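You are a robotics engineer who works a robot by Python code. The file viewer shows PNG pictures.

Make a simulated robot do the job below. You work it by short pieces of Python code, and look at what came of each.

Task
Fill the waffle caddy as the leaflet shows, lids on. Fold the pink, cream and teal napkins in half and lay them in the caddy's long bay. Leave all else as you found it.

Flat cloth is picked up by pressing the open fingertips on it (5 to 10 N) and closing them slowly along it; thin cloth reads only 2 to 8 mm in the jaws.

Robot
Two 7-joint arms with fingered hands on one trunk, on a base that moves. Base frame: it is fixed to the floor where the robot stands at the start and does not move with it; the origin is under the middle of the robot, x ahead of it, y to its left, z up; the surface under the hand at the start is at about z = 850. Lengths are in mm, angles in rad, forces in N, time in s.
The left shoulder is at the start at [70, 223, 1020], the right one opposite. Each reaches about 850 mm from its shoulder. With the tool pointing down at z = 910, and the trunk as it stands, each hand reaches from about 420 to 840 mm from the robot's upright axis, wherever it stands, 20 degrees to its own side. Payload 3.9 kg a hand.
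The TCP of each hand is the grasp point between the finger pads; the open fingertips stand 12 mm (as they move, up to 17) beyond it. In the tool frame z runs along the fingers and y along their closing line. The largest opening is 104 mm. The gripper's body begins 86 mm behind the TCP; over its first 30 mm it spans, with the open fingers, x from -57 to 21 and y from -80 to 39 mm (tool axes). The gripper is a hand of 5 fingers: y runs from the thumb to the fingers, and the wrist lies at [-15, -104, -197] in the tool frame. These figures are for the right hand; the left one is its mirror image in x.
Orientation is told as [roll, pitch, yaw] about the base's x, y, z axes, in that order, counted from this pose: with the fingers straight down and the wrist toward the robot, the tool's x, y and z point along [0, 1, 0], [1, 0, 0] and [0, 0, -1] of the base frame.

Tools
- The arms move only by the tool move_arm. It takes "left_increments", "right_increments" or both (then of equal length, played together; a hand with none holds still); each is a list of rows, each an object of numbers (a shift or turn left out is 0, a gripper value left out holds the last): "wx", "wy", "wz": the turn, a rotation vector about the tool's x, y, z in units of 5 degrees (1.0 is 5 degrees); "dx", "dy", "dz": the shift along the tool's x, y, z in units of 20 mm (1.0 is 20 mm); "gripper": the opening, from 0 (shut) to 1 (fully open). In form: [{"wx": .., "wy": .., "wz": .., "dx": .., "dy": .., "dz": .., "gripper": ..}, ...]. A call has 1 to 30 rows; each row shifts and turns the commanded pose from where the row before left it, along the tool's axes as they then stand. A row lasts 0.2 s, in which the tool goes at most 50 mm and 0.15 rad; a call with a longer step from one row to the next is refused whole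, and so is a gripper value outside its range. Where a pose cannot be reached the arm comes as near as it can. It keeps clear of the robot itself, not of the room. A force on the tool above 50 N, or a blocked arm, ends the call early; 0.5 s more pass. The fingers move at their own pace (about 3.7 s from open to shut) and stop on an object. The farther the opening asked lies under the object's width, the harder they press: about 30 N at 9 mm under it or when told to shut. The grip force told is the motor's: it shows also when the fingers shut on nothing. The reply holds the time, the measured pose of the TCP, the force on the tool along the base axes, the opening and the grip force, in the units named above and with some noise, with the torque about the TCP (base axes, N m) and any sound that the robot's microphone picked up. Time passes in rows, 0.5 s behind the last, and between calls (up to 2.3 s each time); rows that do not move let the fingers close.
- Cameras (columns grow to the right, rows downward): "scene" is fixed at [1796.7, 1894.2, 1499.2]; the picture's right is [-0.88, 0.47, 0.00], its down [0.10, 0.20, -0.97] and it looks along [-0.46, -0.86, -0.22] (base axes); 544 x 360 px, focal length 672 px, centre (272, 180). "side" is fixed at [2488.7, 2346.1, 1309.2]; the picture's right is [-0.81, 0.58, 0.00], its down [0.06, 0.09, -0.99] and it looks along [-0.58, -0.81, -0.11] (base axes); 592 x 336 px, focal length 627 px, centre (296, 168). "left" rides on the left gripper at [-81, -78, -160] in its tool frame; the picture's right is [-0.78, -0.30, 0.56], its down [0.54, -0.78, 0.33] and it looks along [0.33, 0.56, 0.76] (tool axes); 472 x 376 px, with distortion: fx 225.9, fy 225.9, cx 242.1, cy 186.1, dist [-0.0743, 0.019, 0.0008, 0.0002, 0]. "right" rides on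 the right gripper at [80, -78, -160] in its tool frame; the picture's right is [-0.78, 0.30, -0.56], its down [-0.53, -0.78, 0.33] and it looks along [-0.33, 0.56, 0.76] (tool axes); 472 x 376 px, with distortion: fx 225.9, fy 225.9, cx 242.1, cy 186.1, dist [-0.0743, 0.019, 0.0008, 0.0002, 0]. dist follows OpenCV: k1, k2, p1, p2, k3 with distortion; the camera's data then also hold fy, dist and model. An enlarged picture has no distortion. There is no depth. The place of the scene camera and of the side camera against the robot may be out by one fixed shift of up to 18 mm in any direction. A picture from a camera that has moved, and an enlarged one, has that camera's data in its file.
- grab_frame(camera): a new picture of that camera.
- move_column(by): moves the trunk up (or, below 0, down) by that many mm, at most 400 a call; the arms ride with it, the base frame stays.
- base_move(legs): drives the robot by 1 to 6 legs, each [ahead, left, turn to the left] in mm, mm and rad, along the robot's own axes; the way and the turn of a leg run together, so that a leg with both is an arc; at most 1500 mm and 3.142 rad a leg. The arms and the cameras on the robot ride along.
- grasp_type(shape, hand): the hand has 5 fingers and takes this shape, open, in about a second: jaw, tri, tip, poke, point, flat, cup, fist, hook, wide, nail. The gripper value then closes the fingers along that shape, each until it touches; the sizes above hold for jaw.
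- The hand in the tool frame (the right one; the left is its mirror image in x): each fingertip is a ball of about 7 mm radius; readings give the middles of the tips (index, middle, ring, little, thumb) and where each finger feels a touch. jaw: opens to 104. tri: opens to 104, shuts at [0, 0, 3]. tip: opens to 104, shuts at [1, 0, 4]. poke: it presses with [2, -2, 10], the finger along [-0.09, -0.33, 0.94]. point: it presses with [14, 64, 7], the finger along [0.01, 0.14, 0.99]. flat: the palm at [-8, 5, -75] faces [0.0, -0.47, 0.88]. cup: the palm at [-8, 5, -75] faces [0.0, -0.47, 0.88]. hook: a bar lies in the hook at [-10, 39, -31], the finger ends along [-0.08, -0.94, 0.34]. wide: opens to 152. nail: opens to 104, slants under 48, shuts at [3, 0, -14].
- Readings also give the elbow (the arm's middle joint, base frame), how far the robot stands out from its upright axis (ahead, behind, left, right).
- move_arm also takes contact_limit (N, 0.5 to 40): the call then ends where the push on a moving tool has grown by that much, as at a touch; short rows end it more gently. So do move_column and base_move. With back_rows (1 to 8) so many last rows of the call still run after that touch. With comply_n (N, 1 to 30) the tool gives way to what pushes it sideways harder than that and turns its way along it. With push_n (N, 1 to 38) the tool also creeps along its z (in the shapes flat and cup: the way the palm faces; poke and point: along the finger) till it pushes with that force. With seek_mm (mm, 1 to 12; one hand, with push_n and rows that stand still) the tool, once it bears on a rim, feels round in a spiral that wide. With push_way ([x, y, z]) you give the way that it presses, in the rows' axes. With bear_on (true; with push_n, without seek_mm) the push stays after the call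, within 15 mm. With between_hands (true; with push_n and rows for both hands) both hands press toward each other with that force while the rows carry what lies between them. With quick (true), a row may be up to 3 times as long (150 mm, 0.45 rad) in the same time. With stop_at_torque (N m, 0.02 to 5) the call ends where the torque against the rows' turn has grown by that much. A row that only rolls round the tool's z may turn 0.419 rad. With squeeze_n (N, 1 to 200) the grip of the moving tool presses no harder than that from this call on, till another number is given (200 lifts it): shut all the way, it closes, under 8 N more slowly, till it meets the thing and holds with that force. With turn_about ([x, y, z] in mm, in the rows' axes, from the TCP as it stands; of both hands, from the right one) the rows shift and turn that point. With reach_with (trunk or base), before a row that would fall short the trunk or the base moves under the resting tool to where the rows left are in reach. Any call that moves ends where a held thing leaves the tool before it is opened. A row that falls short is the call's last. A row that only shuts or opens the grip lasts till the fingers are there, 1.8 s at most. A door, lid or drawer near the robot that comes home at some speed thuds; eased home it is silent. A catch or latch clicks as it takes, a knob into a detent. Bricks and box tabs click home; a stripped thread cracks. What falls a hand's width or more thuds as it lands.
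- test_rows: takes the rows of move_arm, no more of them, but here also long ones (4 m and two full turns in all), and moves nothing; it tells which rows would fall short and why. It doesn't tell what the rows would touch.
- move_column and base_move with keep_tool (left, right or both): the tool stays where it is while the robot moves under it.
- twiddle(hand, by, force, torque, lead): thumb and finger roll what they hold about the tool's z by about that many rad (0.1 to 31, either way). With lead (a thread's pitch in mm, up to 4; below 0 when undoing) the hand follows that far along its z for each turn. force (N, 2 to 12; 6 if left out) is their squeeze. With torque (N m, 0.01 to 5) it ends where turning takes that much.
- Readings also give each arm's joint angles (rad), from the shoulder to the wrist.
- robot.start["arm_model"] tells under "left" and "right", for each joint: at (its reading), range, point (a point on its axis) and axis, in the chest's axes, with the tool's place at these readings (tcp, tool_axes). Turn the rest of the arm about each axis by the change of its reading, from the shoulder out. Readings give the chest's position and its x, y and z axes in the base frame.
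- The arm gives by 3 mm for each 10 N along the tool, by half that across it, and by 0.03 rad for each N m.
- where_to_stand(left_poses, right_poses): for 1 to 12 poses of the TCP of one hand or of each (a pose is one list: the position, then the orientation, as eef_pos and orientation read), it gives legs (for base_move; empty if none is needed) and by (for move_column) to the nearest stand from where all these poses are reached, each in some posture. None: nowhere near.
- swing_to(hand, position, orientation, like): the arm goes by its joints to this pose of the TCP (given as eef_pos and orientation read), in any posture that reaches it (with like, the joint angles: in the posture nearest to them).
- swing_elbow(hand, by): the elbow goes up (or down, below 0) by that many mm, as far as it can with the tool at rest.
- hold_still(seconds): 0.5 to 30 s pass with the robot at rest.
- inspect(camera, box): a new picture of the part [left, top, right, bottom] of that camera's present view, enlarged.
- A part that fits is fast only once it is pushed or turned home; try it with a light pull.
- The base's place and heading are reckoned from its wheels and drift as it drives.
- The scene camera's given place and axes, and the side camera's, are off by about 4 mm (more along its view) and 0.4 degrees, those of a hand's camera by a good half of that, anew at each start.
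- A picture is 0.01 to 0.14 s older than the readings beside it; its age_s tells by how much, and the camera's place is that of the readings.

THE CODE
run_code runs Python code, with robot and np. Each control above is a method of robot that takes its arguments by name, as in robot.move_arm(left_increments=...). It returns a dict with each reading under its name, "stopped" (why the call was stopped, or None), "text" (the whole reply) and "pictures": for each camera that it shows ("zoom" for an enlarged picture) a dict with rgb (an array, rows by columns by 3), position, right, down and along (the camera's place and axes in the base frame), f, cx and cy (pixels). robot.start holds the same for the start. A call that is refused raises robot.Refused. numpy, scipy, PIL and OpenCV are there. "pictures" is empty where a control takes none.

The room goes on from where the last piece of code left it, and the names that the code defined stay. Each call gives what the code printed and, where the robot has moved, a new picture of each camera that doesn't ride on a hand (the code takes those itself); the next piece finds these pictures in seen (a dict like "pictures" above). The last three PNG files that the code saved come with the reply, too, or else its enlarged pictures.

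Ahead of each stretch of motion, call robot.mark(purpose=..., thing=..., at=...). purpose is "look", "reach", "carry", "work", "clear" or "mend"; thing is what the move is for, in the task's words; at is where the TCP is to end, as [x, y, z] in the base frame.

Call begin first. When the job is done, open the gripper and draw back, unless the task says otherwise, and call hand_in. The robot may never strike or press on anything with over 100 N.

Request:
begin()

```text
The code runs in /workdir/runs/start0.
time: 0.0
left_eef_pos: [435.4, 42.7, 1057.7]
left_orientation: [-0.002, 0.0, 0.002]
left_force: [0.0, 0.0, 0.0]
left_ft_torque: [0.0, 0.0, 0.0]
left_opening: 103.7
left_finger_force: 0.1
left_shape: jaw
left_fingertips: [[-6.1, 57.4, 2.8], [11.3, 58.9, 4.1], [27.9, 60.2, 0.5], [42.9, 56.8, -18.6], [0.1, -59.7, 2.3]]
left_joint angles: [2.409, 0.48, -1.449, 1.95, 1.599, -1.681, 1.473]
left_elbow: [311.0, 357.0, 1199.0]
right_eef_pos: [407.5, -388.9, 1026.1]
right_orientation: [0.002, 0.002, 0.0]
right_force: [0.0, 0.0, 0.0]
right_ft_torque: [0.0, 0.0, 0.0]
right_opening: 103.7
right_finger_force: 0.0
right_shape: jaw
right_fingertips: [[5.6, 57.3, 2.9], [-11.2, 58.9, 4.2], [-27.9, 58.9, -0.1], [-42.5, 57.0, -18.9], [0.0, -59.8, 1.8]]
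right_joint angles: [0.557, 1.817, 0.227, 2.065, 1.742, -1.389, 0.545]
right_elbow: [59.0, -540.0, 1106.0]
trunk travel left (down, up): [-148.0, 243.0]
robot x, y, heading: [-2.9, 2.6, -0.001]
stands out: [510.0, 430.0, 420.0, 620.0]
chest position: [31.5, -1.5, 1027.9]
chest axes: [[0.9778, 0.0003, -0.2093], [0.0, 1.0, 0.0015], [0.2093, -0.0014, 0.9778]]
at 0 s; pictures: scene, side
```

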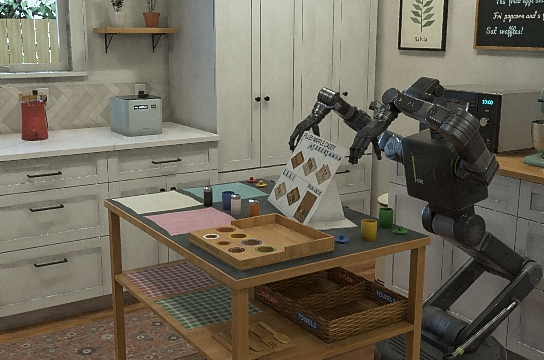

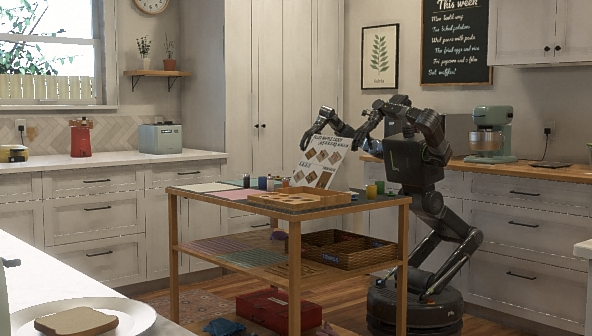

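```python
from PIL import Image
import os
print(robot.start.keys())
def save(p,name,scale=1):
    im=Image.fromarray(np.asarray(p['rgb']).astype(np.uint8))
    if scale!=1: im=im.resize((int(im.width*scale),int(im.height*scale)),Image.LANCZOS)
    im.save(name)
r=robot.inspect(camera='scene',box=[255,120,365,235]); print(r['pictures'].keys()); z1=r['pictures']['zoom']; save(z1,'a.png')
print({k:(v if k!='rgb' else v.shape) for k,v in z1.items()})
r=robot.inspect(camera='scene',box=[170,195,350,285]); z2=r['pictures']['zoom']; save(z2,'b.png')
r=robot.inspect(camera='scene',box=[100,160,290,250]); z3=r['pictures']['zoom']; save(z3,'c.png')
```

```text
dict_keys(['stopped', 'text', 'time', 'left_eef_pos', 'left_orientation', 'left_force', 'left_ft_torque', 'left_opening', 'left_finger_force', 'left_shape', 'left_fingertips', 'left_joint angles', 'left_elbow', 'right_eef_pos', 'right_orientation', 'right_force', 'right_ft_torque', 'right_opening', 'right_finger_force', 'right_shape', 'right_fingertips', 'right_joint angles', 'right_elbow', 'trunk travel left (down, up)', 'robot x, y, heading', 'stands out', 'chest position', 'chest axes', 'pictures', 'arm_model'])
dict_keys(['zoom'])
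{'position': array([1796.7, 1894.2, 1499.2]), 'right': array([-0.8818,  0.4715,  0.    ]), 'down': array([ 0.1049,  0.1962, -0.9749]), 'along': array([-0.4597, -0.8597, -0.2225]), 'f': 2102.9, 'cx': 153.0, 'cy': 187.8, 'age_s': 0.07, 'rgb': (360, 544, 3)}
at 0 s; pictures: a.png, b.png, c.png
```

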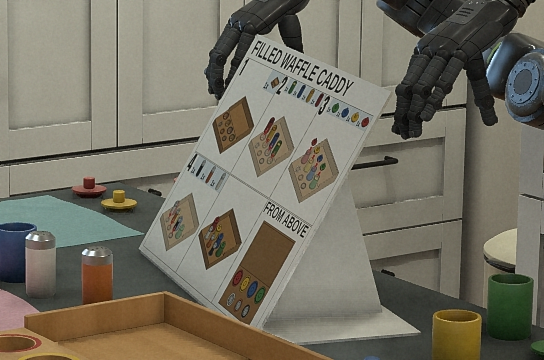

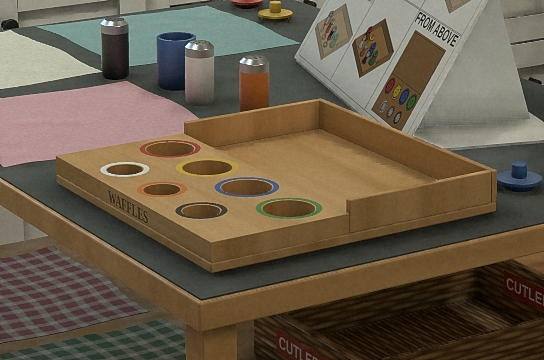

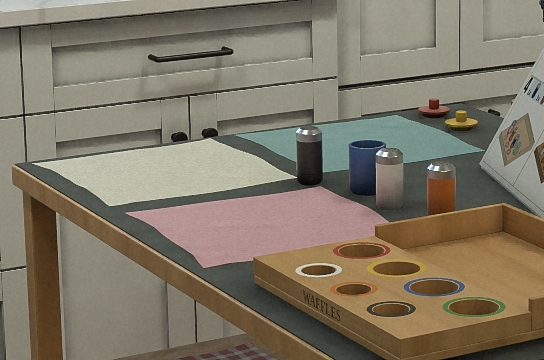

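```python
def zoom(cam,box,name=None,scale=2):
    r=robot.inspect(camera=cam,box=box); z=r['pictures']['zoom']
    if name: save(z,name,scale)
    return z
zoom('scene',[270,128,350,180],'a.png',2)
zoom('scene',[263,165,333,227],'b.png',2)
zoom('side',[280,130,360,195],'c.png',2)
```

```text
at 0 s; pictures: a.png, b.png, c.png
```

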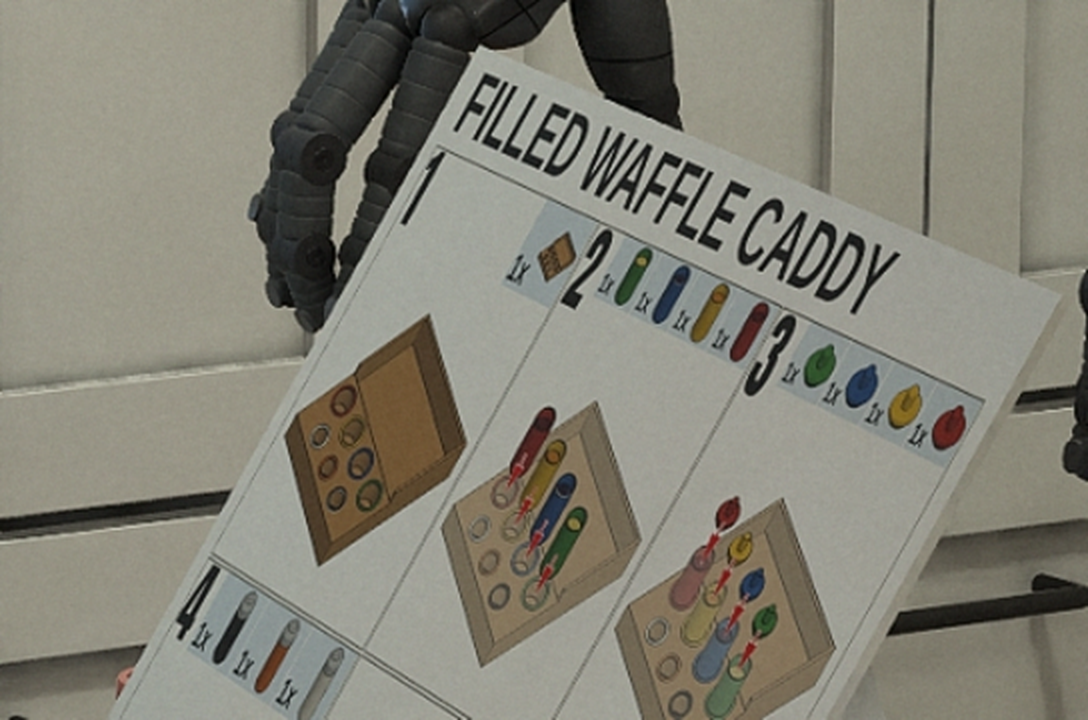

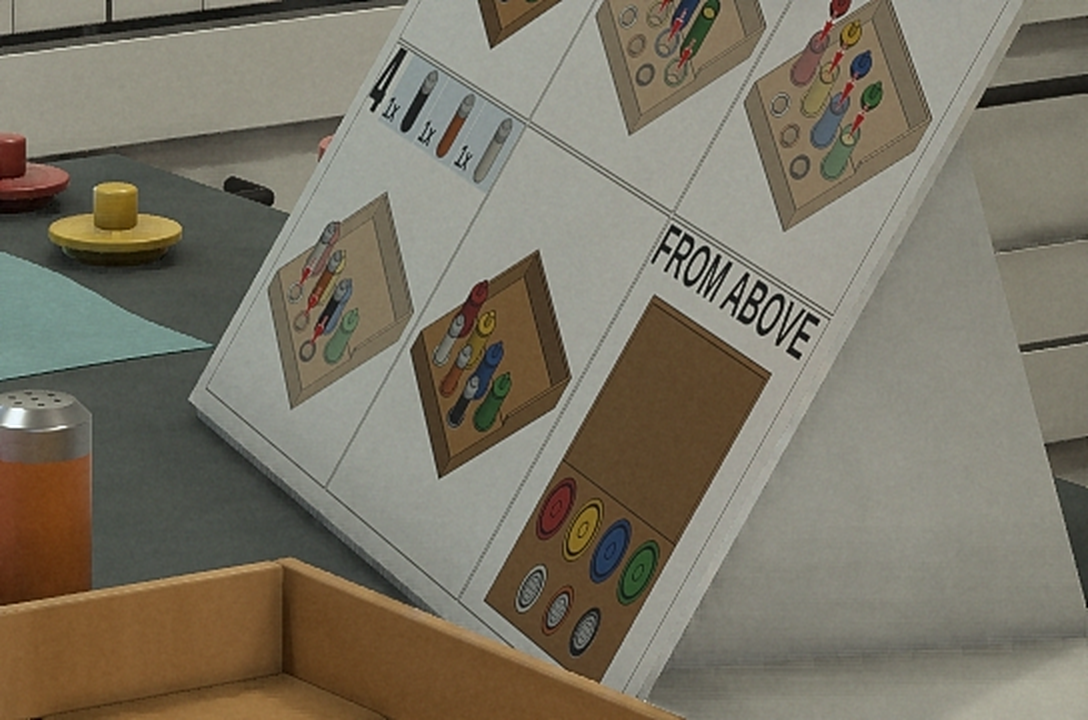

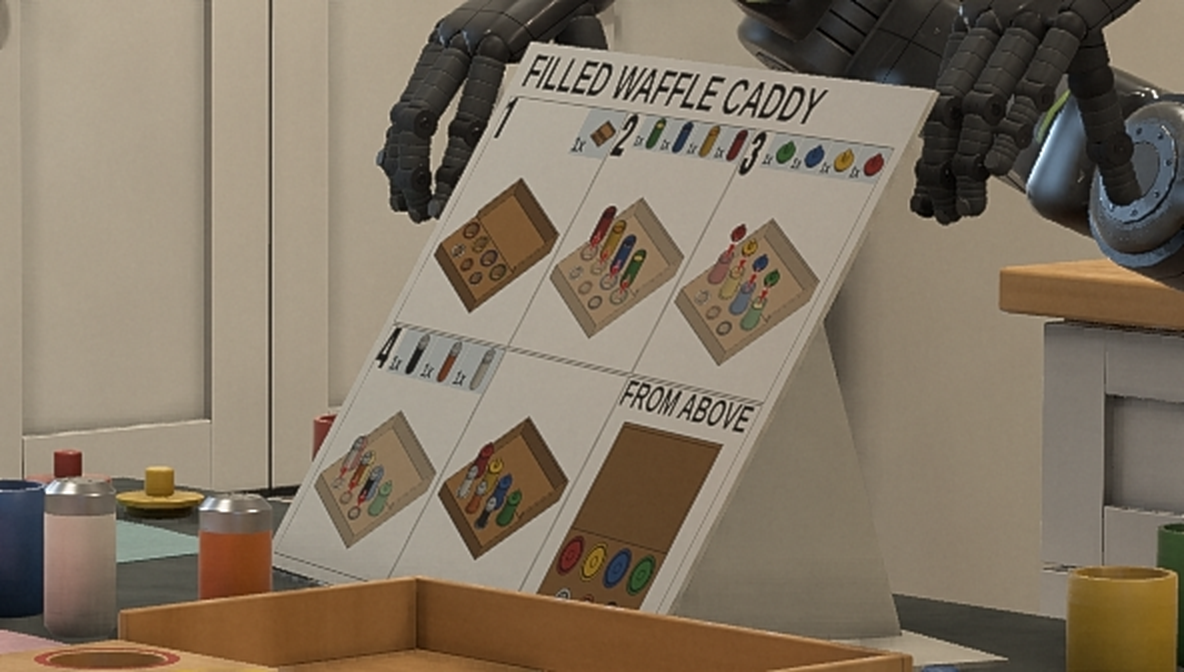

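```python
def grab(cam,name=None,scale=2):
    r=robot.grab_frame(camera=cam); z=r['pictures'][cam]
    if name: save(z,name,scale)
    return z
L0=grab('left','a.png');R0=grab('right','b.png')
print({k:(v if k!='rgb' else v.shape) for k,v in L0.items()})
print({k:(v if k!='rgb' else v.shape) for k,v in R0.items()})
zoom('side',[160,150,420,260],'c.png',2)
print(robot.start['arm_model'])
```

```text
{'position': array([ 358.1,  -37.2, 1217.2]), 'right': array([-0.296 , -0.7771, -0.5553]), 'down': array([-0.7777,  0.5337, -0.3323]), 'along': array([ 0.5546,  0.3335, -0.7623]), 'f': 225.9, 'cx': 242.1, 'cy': 186.1, 'fy': 225.9, 'dist': array([-0.0743,  0.019 ,  0.0008,  0.0002,  0.    ]), 'model': 'radial', 'age_s': 0.041, 'rgb': (376, 472, 3)}
{'position': array([ 329. , -308.9, 1185.2]), 'right': array([ 0.2957, -0.7775,  0.5549]), 'down': array([-0.778 , -0.5332, -0.3326]), 'along': array([ 0.5544, -0.3334, -0.7625]), 'f': 225.9, 'cx': 242.1, 'cy': 186.1, 'fy': 225.9, 'dist': array([-0.0743,  0.019 ,  0.0008,  0.0002,  0.    ]), 'model': 'radial', 'age_s': 0.048, 'rgb': (376, 472, 3)}
{'left': {'at': [2.40925, 0.47962, -1.44845, 1.94988, 1.5989, -1.68128, 1.47358], 'range': [[-1.15192, 2.96706], [-0.40143, 2.56563], [-2.56563, 2.56563], [0.03491, 2.51327], [-2.86234, 2.86234], [-2.00713, 2.00713], [-3.00197, 3.00197]], 'point': [[38.8, 155.0, 0.2], [38.8, 224.6, 0.1], [97.1, 270.0, 65.0], [237.3, 358.4, 224.7], [248.0, 264.8, 254.5], [243.9, 61.5, 285.3], [285.5, 61.3, 249.3]], 'axis': [[-0.0003, -1.0, 0.0014], [-0.7443, 0.0012, 0.6679], [-0.5927, -0.4621, -0.6597], [0.7763, -0.1094, -0.6208], [0.0198, 0.9886, -0.1494], [-0.6517, -0.1006, -0.7518], [-0.7558, 0.0026, 0.6548]], 'slides': [False, False, False, False, False, False, False], 'tcp': [387.4, 45.8, 114.4], 'tool_axes':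 [[-0.0004, 1.0, -0.0044], [0.9778, 0.0013, 0.2096], [0.2096, -0.0043, -0.9778]]}, 'right': {'at': [0.55676, 1.81706, 0.22619, 2.06542, 1.74184, -1.38981, 0.54419], 'range': [[-1.15192, 2.96706], [-0.40143, 2.56563], [-2.56563, 2.56563], [0.03491, 2.51327], [-2.86234, 2.86234], [-2.00713, 2.00713], [-3.00197, 3.00197]], 'point': [[38.7, -152.0, 0.7], [38.7, -221.5, 0.8], [26.0, -316.8, 21.2], [10.6, -538.0, 83.0], [81.6, -505.3, 143.4], [223.0, -400.6, 249.8], [264.6, -400.7, 213.8]], 'axis': [[-0.0003, -1.0, 0.0014], [-0.8484, -0.0005, -0.5294], [-0.1293, -0.9695, 0.2082], [-0.6906, 0.2387, 0.6827], [0.6877, 0.5091, 0.5176], [0.3383, -0.8555, 0.3919], [0.7557, -0.0012, -0.655]], 'slides': [False, False, False, False, False, False, False], 'tcp': [366.4, -385.9, 78.8], 'tool_axes': [[0.0009, 1.0, -0.0008], [0.9778, -0.0007, 0.2093], [0.2093, -0.001, -0.9778]]}}
at 0 s; pictures: a.png, b.png, c.png
```

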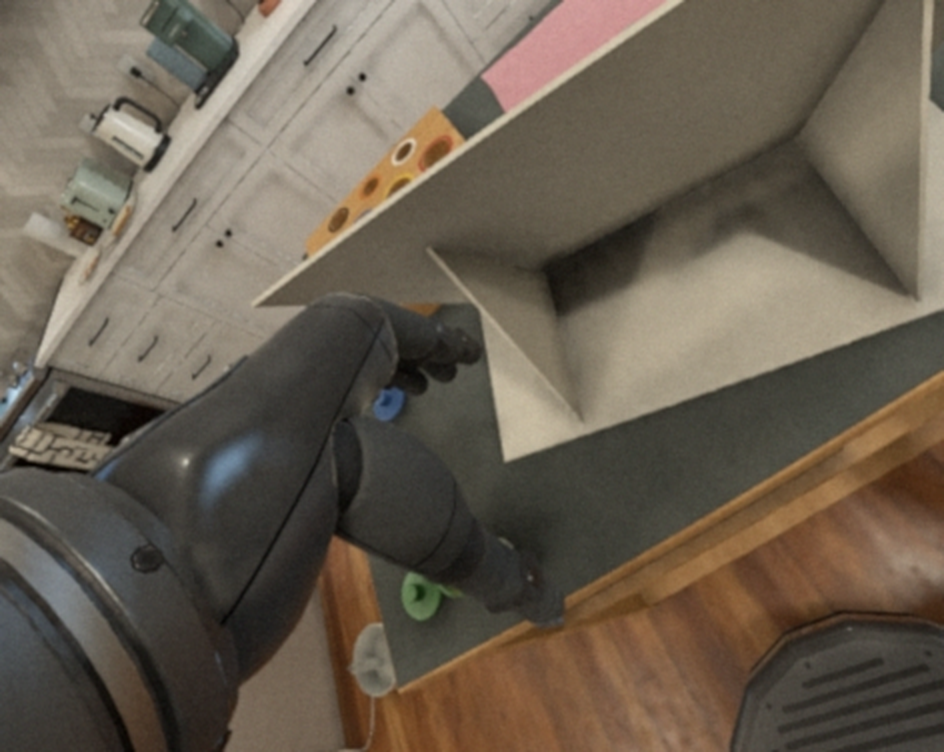

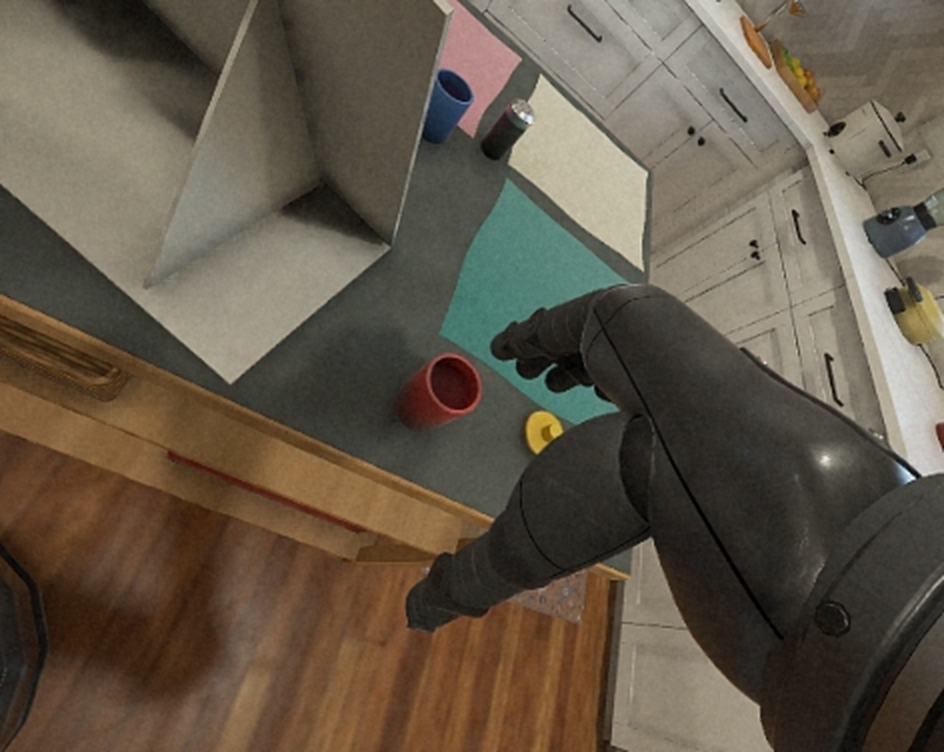

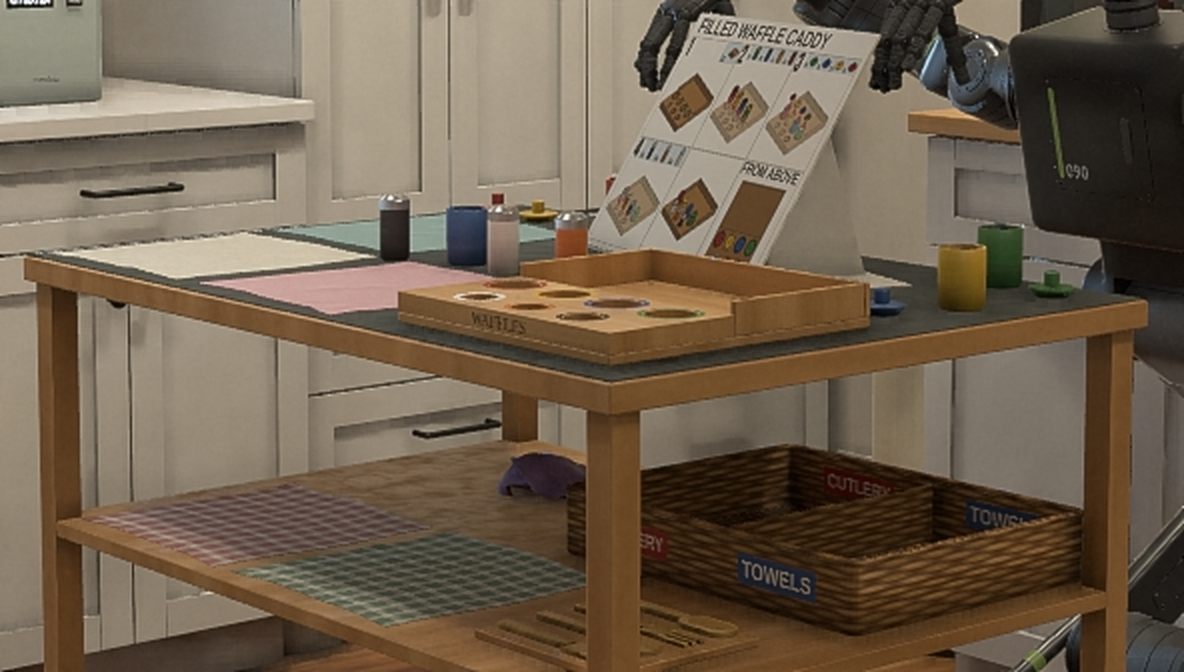

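```python
import cv2
from scipy.spatial.transform import Rotation as Rot
def camR(p): return np.array([p['right'],p['down'],p['along']],float)
def ray(p,u,v):
    f=p['f']; fy=p.get('fy',f)
    if p.get('dist') is not None:
        K=np.array([[f,0,p['cx']],[0,fy,p['cy']],[0,0,1.]])
        xy=cv2.undistortPoints(np.array([[[u,v]]],float),K,np.array(p['dist'],float))[0,0]
    else: xy=[(u-p['cx'])/f,(v-p['cy'])/fy]
    d=np.array([xy[0],xy[1],1.])@camR(p)
    return np.array(p['position'],float),d/np.linalg.norm(d)
def onz(p,u,v,z):
    o,d=ray(p,u,v); return o+d*(z-o[2])/d[2]
def proj(p,P):
    P=np.atleast_2d(np.array(P,float)); c=(P-np.array(p['position']))@camR(p).T
    x=c[:,0]/c[:,2]; y=c[:,1]/c[:,2]
    if p.get('dist') is not None:
        k1,k2,p1,p2,k3=p['dist']; r2=x*x+y*y; s=1+k1*r2+k2*r2**2+k3*r2**3
        x,y=x*s+2*p1*x*y+p2*(r2+2*x*x), y*s+p1*(r2+2*y*y)+2*p2*x*y
    uv=np.stack([p['f']*x+p['cx'],p.get('fy',p['f'])*y+p['cy']],1)
    uv[c[:,2]<=1]=-1e4
    return uv
def tri(obs):
    A=np.zeros((3,3));b=np.zeros(3);rs=[]
    for p,u,v in obs:
        o,d=ray(p,u,v);M=np.eye(3)-np.outer(d,d);A+=M;b+=M@o;rs.append((o,d))
    X=np.linalg.solve(A,b)
    return X,[float(np.linalg.norm(np.cross(X-o,d))) for o,d in rs]
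from PIL import ImageDraw
def ortho(p,xr,yr,z,res=1.0,name=None,grid=50):
    # picture: up = +x, left = +y
    xs=np.arange(xr[1],xr[0],-res); ys=np.arange(yr[1],yr[0],-res)
    X,Y=np.meshgrid(xs,ys,indexing='ij')
    uv=proj(p,np.stack([X.ravel(),Y.ravel(),np.full(X.size,z)],1)).astype(np.float32)
    im=cv2.remap(np.asarray(p['rgb']).astype(np.uint8),uv[:,0].reshape(X.shape),uv[:,1].reshape(X.shape),cv2.INTER_CUBIC)
    if name:
        I=Image.fromarray(im); d=ImageDraw.Draw(I,'RGBA')
        if grid:
            for x in np.arange(np.ceil(xr[0]/grid)*grid,xr[1],grid):
                r_=(xr[1]-x)/res; d.line([(0,r_),(I.width,r_)],fill=(255,255,255,70)); d.text((2,r_-11),str(int(x)),fill=(255,255,0,255))
            for y in np.arange(np.ceil(yr[0]/grid)*grid,yr[1],grid):
                c_=(yr[1]-y)/res; d.line([(c_,0),(c_,I.height)],fill=(255,255,255,70)); d.text((c_+2,2),str(int(y)),fill=(0,255,255,255))
        I.save(name)
    return im
S=zoom('scene',[95,120,440,330])
ortho(S,(300,1300),(-850,500),850,1.2,'a.png',100)
ortho(R0,(200,1200),(-850,100),850,1.2,'b.png',100)
ortho(L0,(200,1200),(-400,550),850,1.2,'c.png',100)
```

```text
at 0 s; pictures: a.png, b.png, c.png
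```

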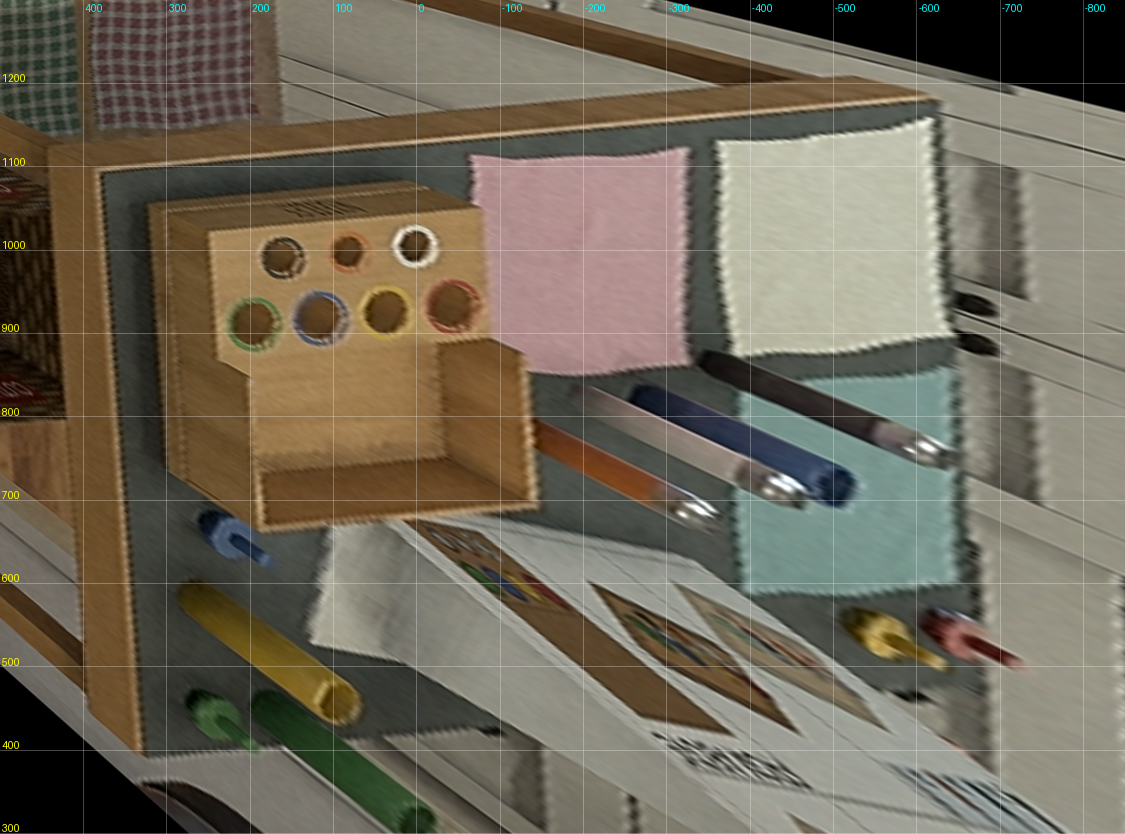

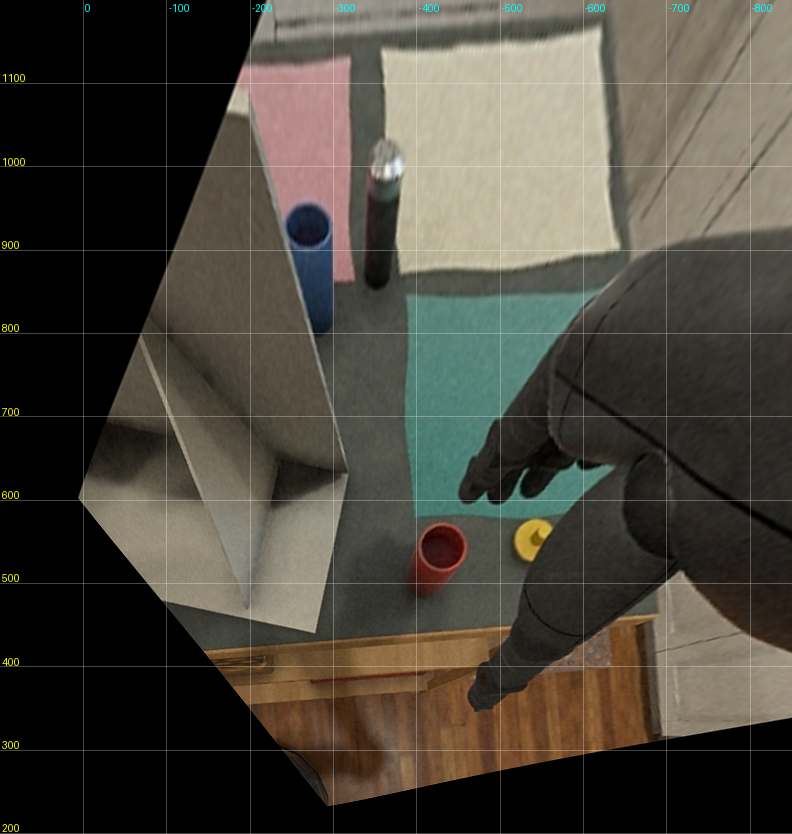

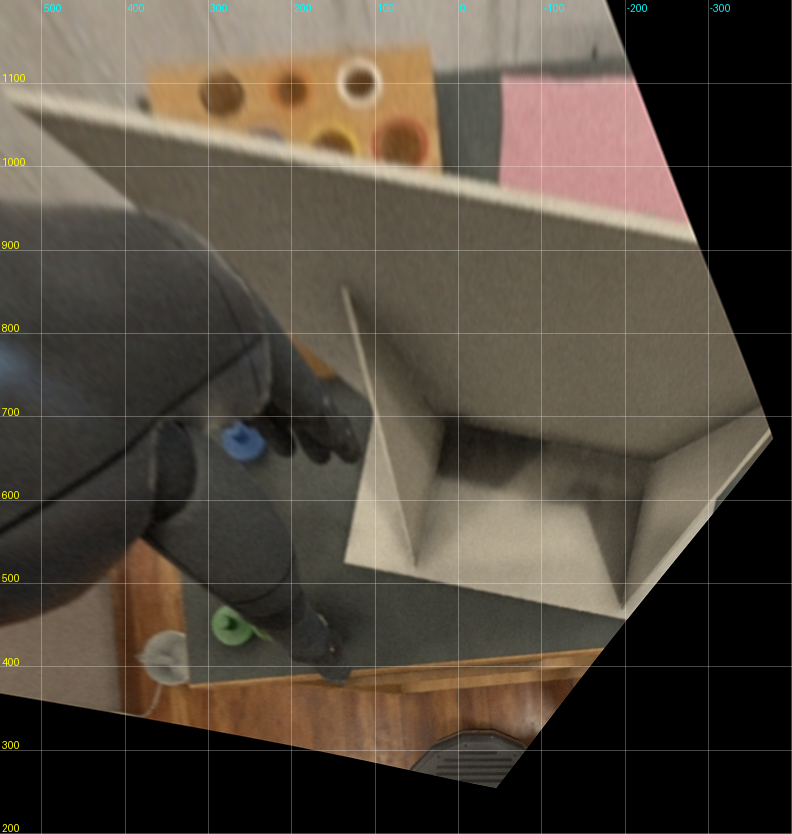

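```python
SC=grab('scene');SD=grab('side')
a=ortho(SC,(-1200,3000),(-2600,1800),0,5,'a.png',500)
b=ortho(SD,(-1200,3000),(-2600,1800),0,5,'b.png',500)
c1=ortho(L0,(-1200,3000),(-2600,1800),0,5,'c1.png',500)
c2=ortho(R0,(-1200,3000),(-2600,1800),0,5,'c2.png',500)
Image.fromarray(np.hstack([np.array(Image.open('c1.png')),np.array(Image.open('c2.png'))])).save('c.png')
os.remove('c1.png');os.remove('c2.png')
```

```text
at 0 s; pictures: a.png, b.png, c.png
```

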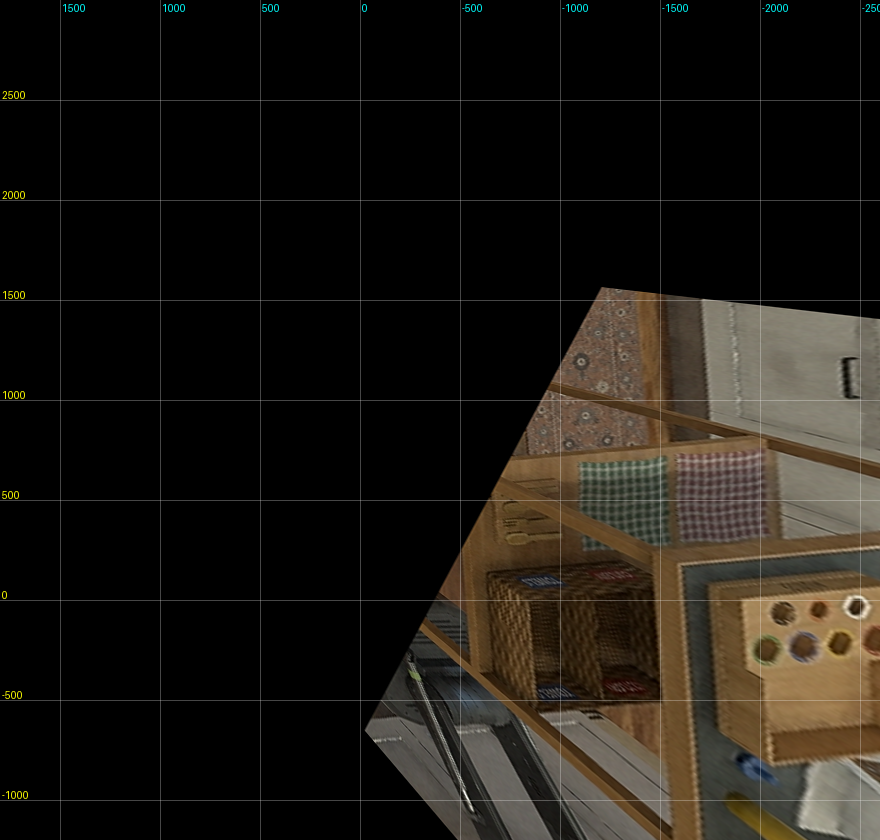

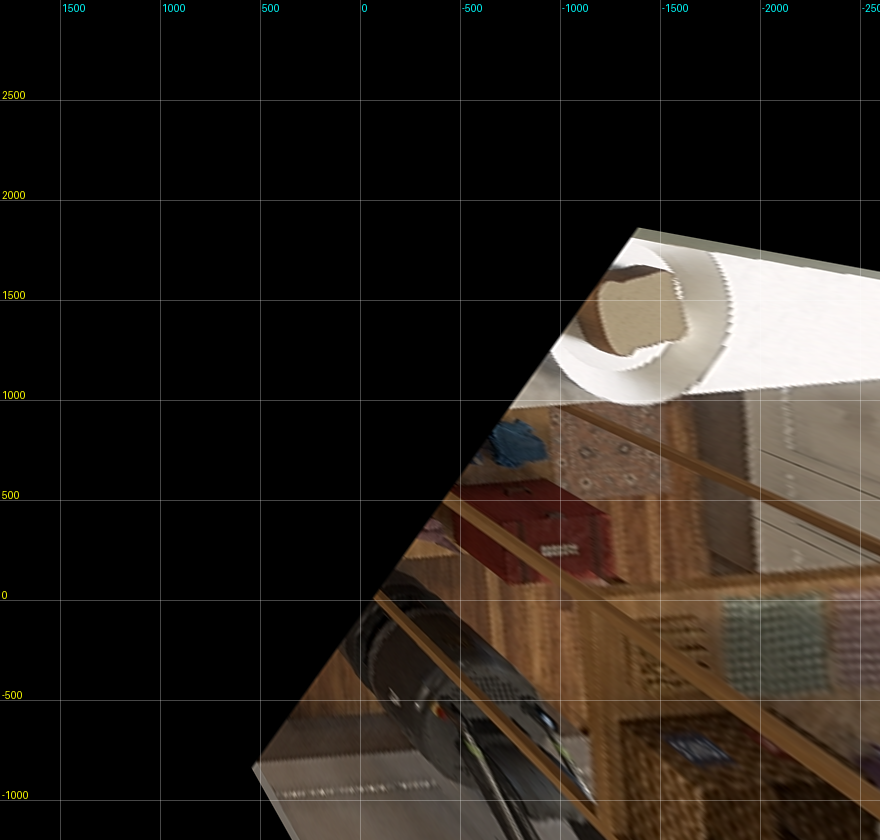

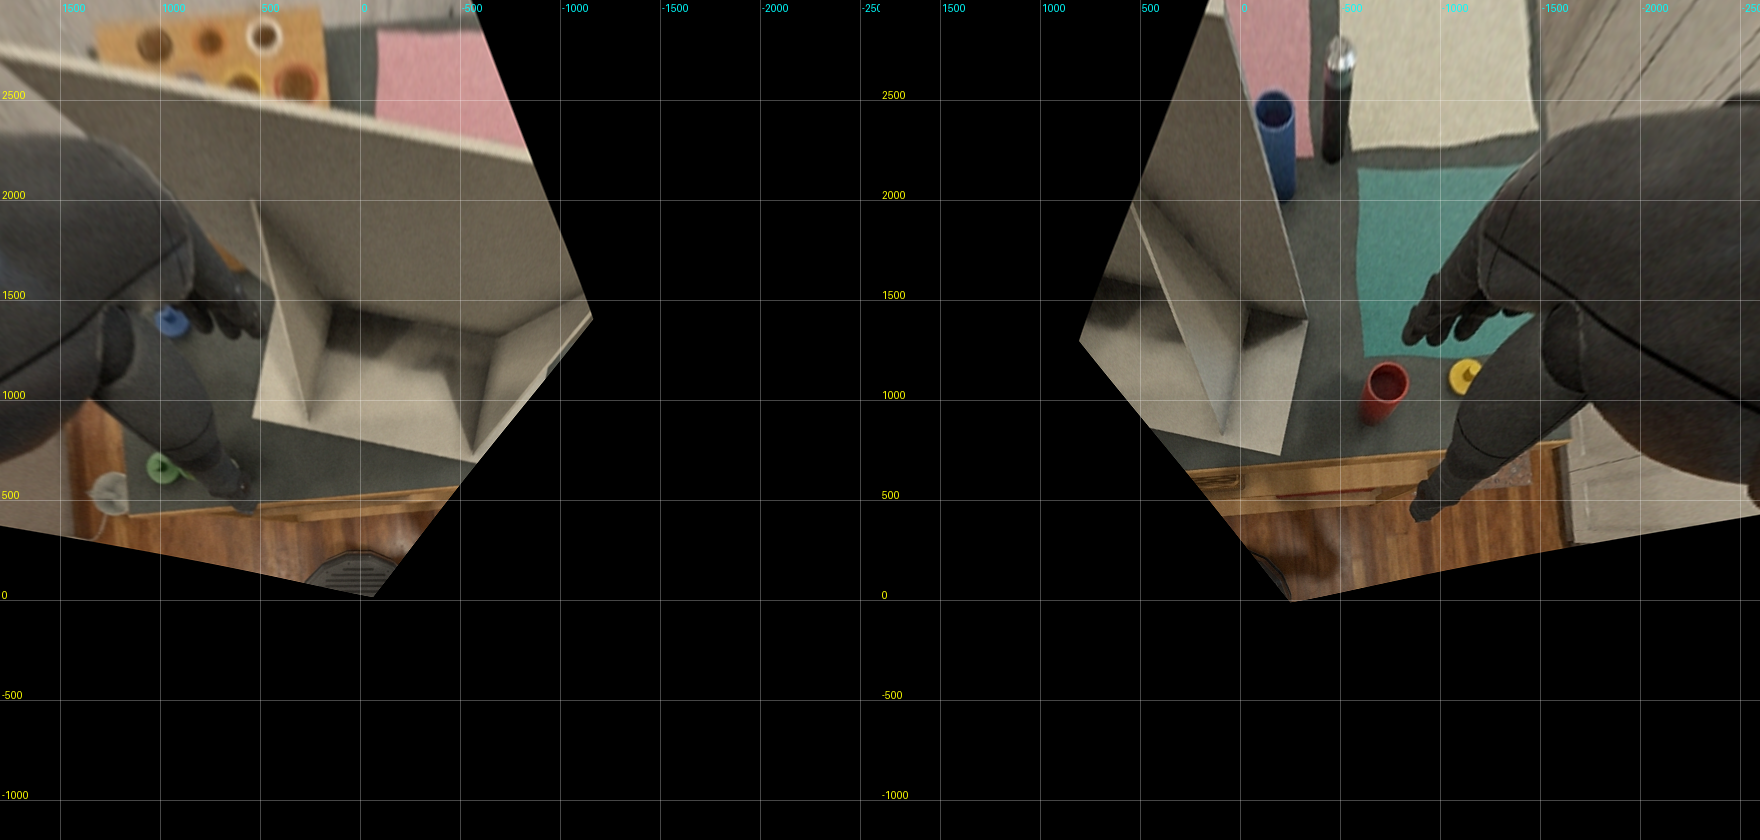

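```python
Zc=zoom('scene',[185,215,285,275],'a.png',2)
Zl=zoom('scene',[325,195,415,255],'b.png',2)
Zm=zoom('scene',[190,170,280,230],'c.png',2)
for z in (Zc,Zl,Zm): print(z['f'],z['cx'],z['cy'])
```

```text
3654.4 473.3 -173.6
4030.6 -316.0 -90.0
4030.6 494.0 60.0
at 0 s; pictures: a.png, b.png, c.png
```

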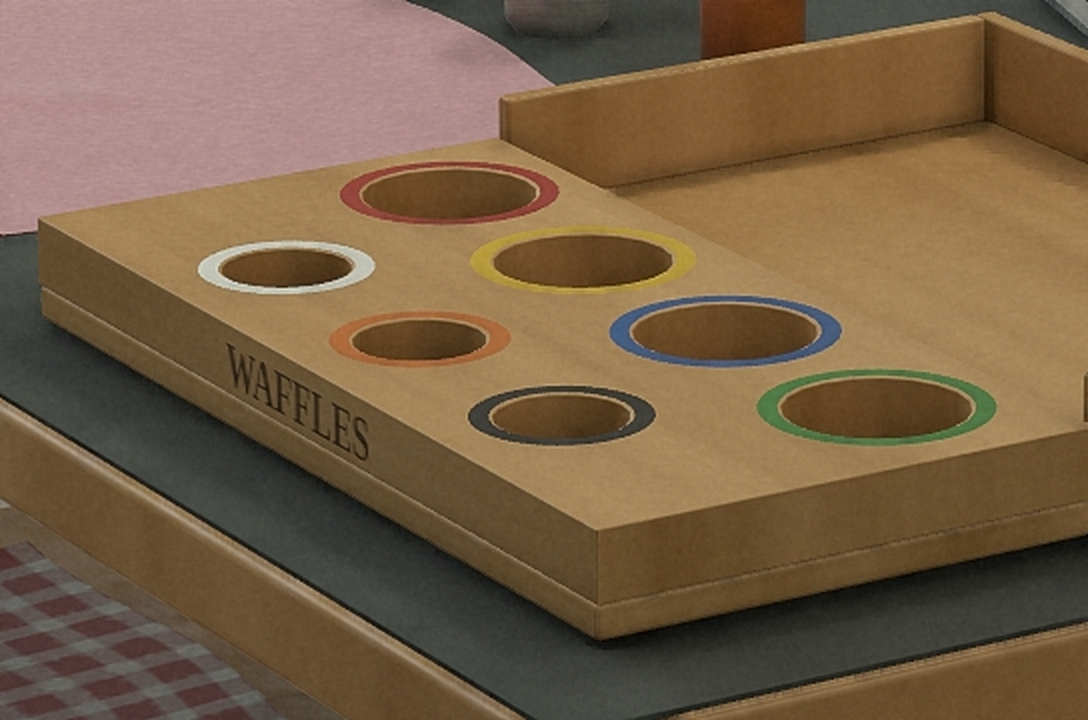

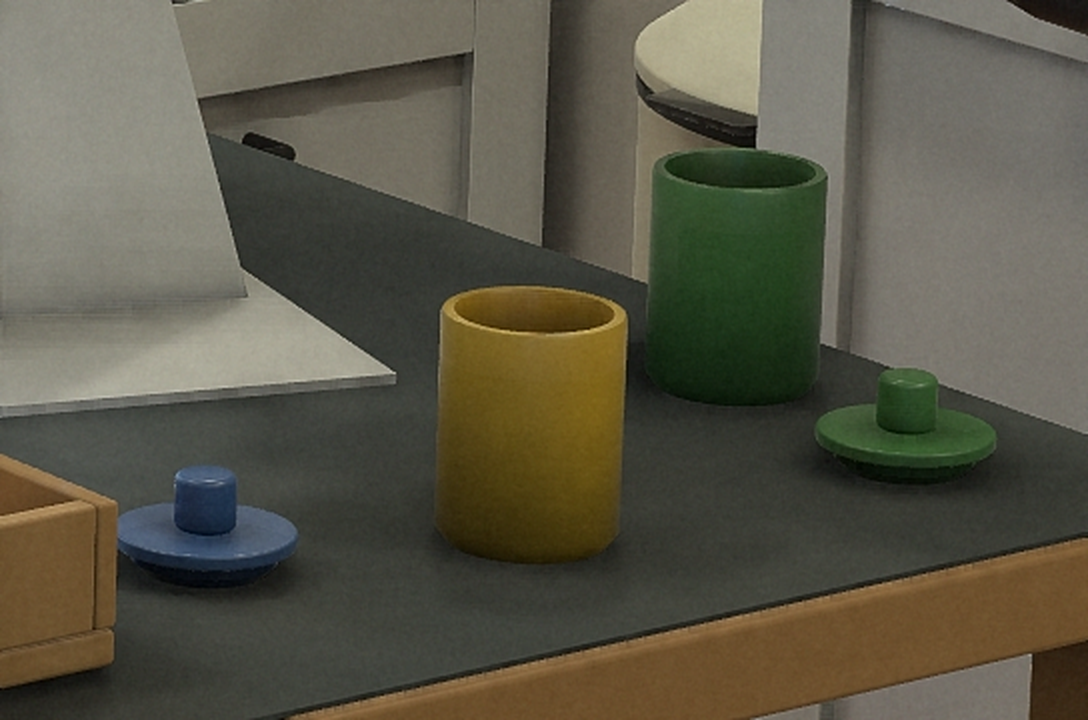

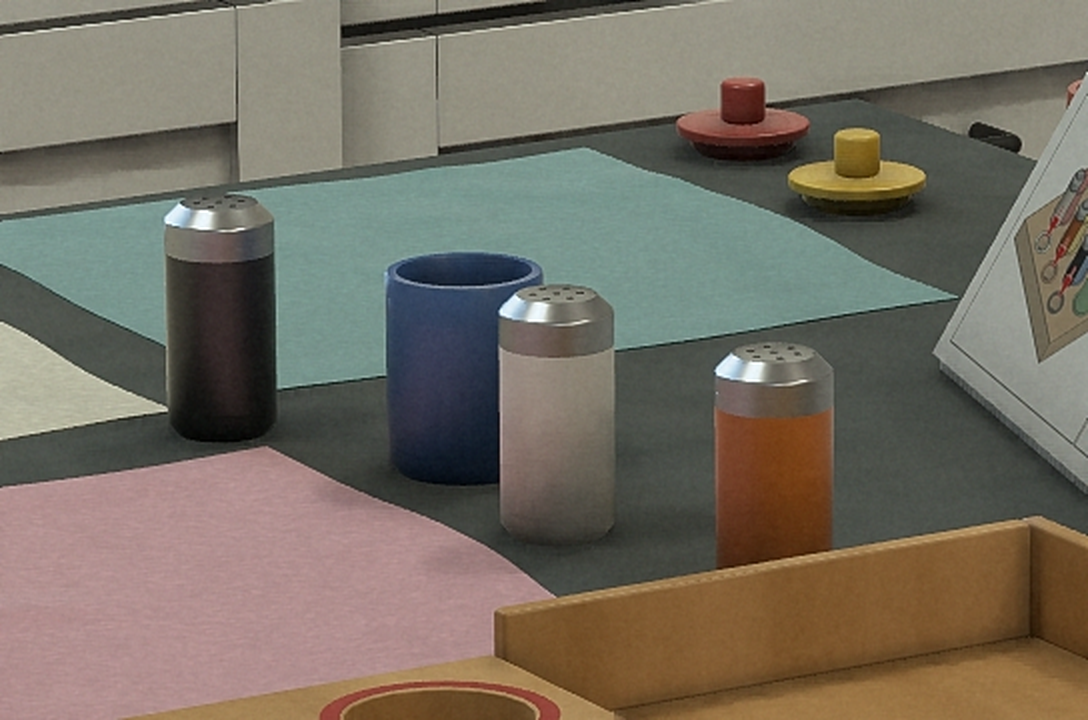

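```python
np.set_printoptions(precision=1,suppress=True,linewidth=160)
def h(u): return (u-0.5)/2
def P2(p,u,v,z): return onz(p,h(u),h(v),z)
def height_at(p,u,v,base):
    o,d=ray(p,h(u),h(v)); t=np.dot(base[:2]-o[:2],d[:2])/np.dot(d[:2],d[:2]); return o+d*t
def width(p,du,P): return du/2*np.dot(P-p['position'],p['along'])/p['f']
b=P2(Zc,599,641,850); print('caddy corner',b, height_at(Zc,599,606,b), height_at(Zc,598,530,b))
zt=height_at(Zc,598,530,b)[2]
for n,(u,v,wi,wo) in dict(red=(450,193,176,219),yellow=(583,261,180,226),blue=(726,331,187,233),green=(877,407,192,241),white=(286,267,135,178),orange=(420,339,137,182),black=(562,416,140,188)).items():
    P=P2(Zc,u,v,zt); print(n,P,round(width(Zc,wi,P),1),round(width(Zc,wo,P),1))
for n,(u,v) in dict(c1=(598,530),c2=(38,218),c3=(500,139)).items(): print(n,P2(Zc,u,v,zt))
b3=P2(Zc,500,139,zt); print('wall top',height_at(Zc,500,98,b3))
zw=height_at(Zc,500,98,b3)[2]
b4=P2(Zc,985,19,zw); print('inner corner top',b4,'floor',height_at(Zc,988,121,b4))
for n,(ub,vb,ut,vt,w) in dict(yellow=(528,534,534,310,187),green=(733,380,740,169,175)).items():
    B=P2(Zl,ub,vb,850); T=height_at(Zl,ut,vt,B); print(n,B,T,width(Zl,w,T))
for n,(ub,vb,ut,vt,w) in dict(blue=(466,463,464,270,158),black=(223,427,219,201,110),white=(558,527,556,293,115)).items():
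    B=P2(Zm,ub,vb,850); T=height_at(Zm,ut,vt,B); print(n,B,T,width(Zm,w,T))
print('orange',P2(Zm,775,352,927))
for n,(Z,ub,vb,vd,vt,w,wk) in dict(green=(Zl,905,463,434,377,181,60),blue=(Zl,206,566,532,474,181,62),red=(Zm,743,148,125,82,132,44),yellow=(Zm,857,202,177,133,138,46)).items():
    B=P2(Z,ub,vb,850); D=height_at(Z,ub,vd,B);T=height_at(Z,ub,vt,B); print(n,B,D[2],T[2],width(Z,w,D),width(Z,wk,T))
```

```text
caddy corner [1057.2  326.1  850. ] [1057.1  326.2  859.3] [1057.1  326.2  879.3]
red [971.6  47.7 879.3] 50.7 63.1
yellow [965.5 124.1 879.3] 50.3 63.1
blue [958.1 198.9 879.3] 50.7 63.1
green [951.6 274.7 879.3] 50.4 63.3
white [1040.9   90.1  879.3] 37.6 49.6
orange [1034.1  166.1  879.3] 37.0 49.2
black [1027.6  242.3  879.3] 36.6 49.2
c1 [1057.1  326.2  879.3]
c2 [1085.1   14.4  879.3]
c3 [936.3   5.2 879.3]
wall top [936.1   5.3 891.9]
inner corner top [769.2  -2.8 891.9] floor [768.3  -2.3 859.4]
yellow [583.1 265.9 850. ] [583.4 265.6 910.7] 48.454468240521386
green [450.5 179.8 850. ] [450.8 179.6 910.6] 48.2748828643395
blue [ 817.5 -275.2  850. ] [ 817.2 -275.1  910.7] 47.94443034031192
black [ 866.4 -349.3  850. ] [ 866.1 -349.2  922.1] 33.90743378023502
white [ 823.3 -196.8  850. ] [ 823.1 -196.7  921.5] 33.862100856251466
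orange [806.9 -85.2 927. ]
green [457.2 263.2 850. ] 858.1000835657564 873.9831457422426 48.51309845918167 16.056322173917557
blue [672.1 248.5 850. ] 859.1598039048893 874.7444037217449 46.572460837618955 15.92661788193787
red [ 553.4 -616.6  850. ] 858.4135309448038 874.1138473743439 47.03912574350572 15.66065879239051
yellow [ 555.5 -523.7  850. ] 858.901516860145 874.5375814802165 47.79232714995117 15.910928461756319
at 0 s; pictures: none, as the robot has not moved
```

```python
print('orange',P2(Zm,775,352,922))
for pose in ([900,-250,900,0,0,0],[950,-250,900,0,0,0],[1000,-250,900,0,0,0],[1050,-250,900,0,0,0],[950,-250,900,0,-0.4,0],[1000,-250,900,0,-0.4,0],[1050,-250,900,0,-0.8,0],[1500,-250,900,0,0,0]):
    r=robot.where_to_stand(right_poses=[pose]); print(pose,r['text'])
r=robot.test_rows(right_increments=[dict(dy=24,dx=7,dz=6)]); print(r)
Zf=zoom('scene',[255,120,385,240],'a.png',2)
Zs=zoom('side',[275,128,375,205],'b.png',2)
Zt=zoom('scene',[95,160,440,310],'c.png',2)
```

```text
orange [ 798.2 -102.5  922. ]
[900, -250, 900, 0, 0, 0] legs: [[150.0, -225.0, 0.0], [0.0, 0.0, 0.524]]
by: 0.0
[950, -250, 900, 0, 0, 0] legs: [[150.0, -225.0, 0.0], [0.0, 0.0, 1.047]]
by: 0.0
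[1000, -250, 900, 0, 0, 0] legs: [[150.0, -225.0, 0.0], [0.0, 0.0, 1.047]]
by: 0.0
[1050, -250, 900, 0, 0, 0] legs: [[150.0, -225.0, 0.0], [0.0, 0.0, 1.047]]
by: 0.0
[950, -250, 900, 0, -0.4, 0] legs: [[75.0, -75.0, 0.0], [0.0, 0.0, 0.524]]
by: -100.0
[1000, -250, 900, 0, -0.4, 0] legs: [[150.0, -225.0, 0.0], [0.0, 0.0, 0.524]]
by: -100.0
[1050, -250, 900, 0, -0.8, 0] legs: [[150.0, -225.0, 0.0], [0.0, 0.0, 0.524]]
by: -100.0
[1500, -250, 900, 0, 0, 0] legs: [[1200.0, -900.0, 0.0], [0.0, 0.0, 1.571]]
by: -100.0
{'stopped': None, 'text': 'right hand would fall short: row 1 (row 1: joint 2 at its end (1 is at the shoulder); short by 159.0 mm and 0.0 rad; no clear posture reaches the last pose from here; it does with the base 200.0 mm ahead and 0.0 to the left; with reach_with the robot looks for a place from which the rows are in reach)\nright fingertips at the last pose, as now bent (base frame): [[945.0, -242.0, 905.0], [946.0, -259.0, 904.0], [946.0, -276.0, 908.0], [944.0, -291.0, 927.0], [828.0, -248.0, 906.0]]', 'right hand would fall short': 'row 1 (row 1: joint 2 at its end (1 is at the shoulder); short by 159.0 mm and 0.0 rad; no clear posture reaches the last pose from here; it does with the base 200.0 mm ahead and 0.0 to the left; with reach_with the robot looks for a place from which the rows are in reach)', 'right fingertips at the last pose, as now bent (base frame)': [[945.0, -242.0, 905.0], [946.0, -259.0, 904.0], [946.0, -276.0, 908.0], [944.0, -291.0, 927.0], [828.0, -248.0, 906.0]], 'pictures': {}}
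at 0 s; pictures: scene, side, a.png, b.png, c.png
```

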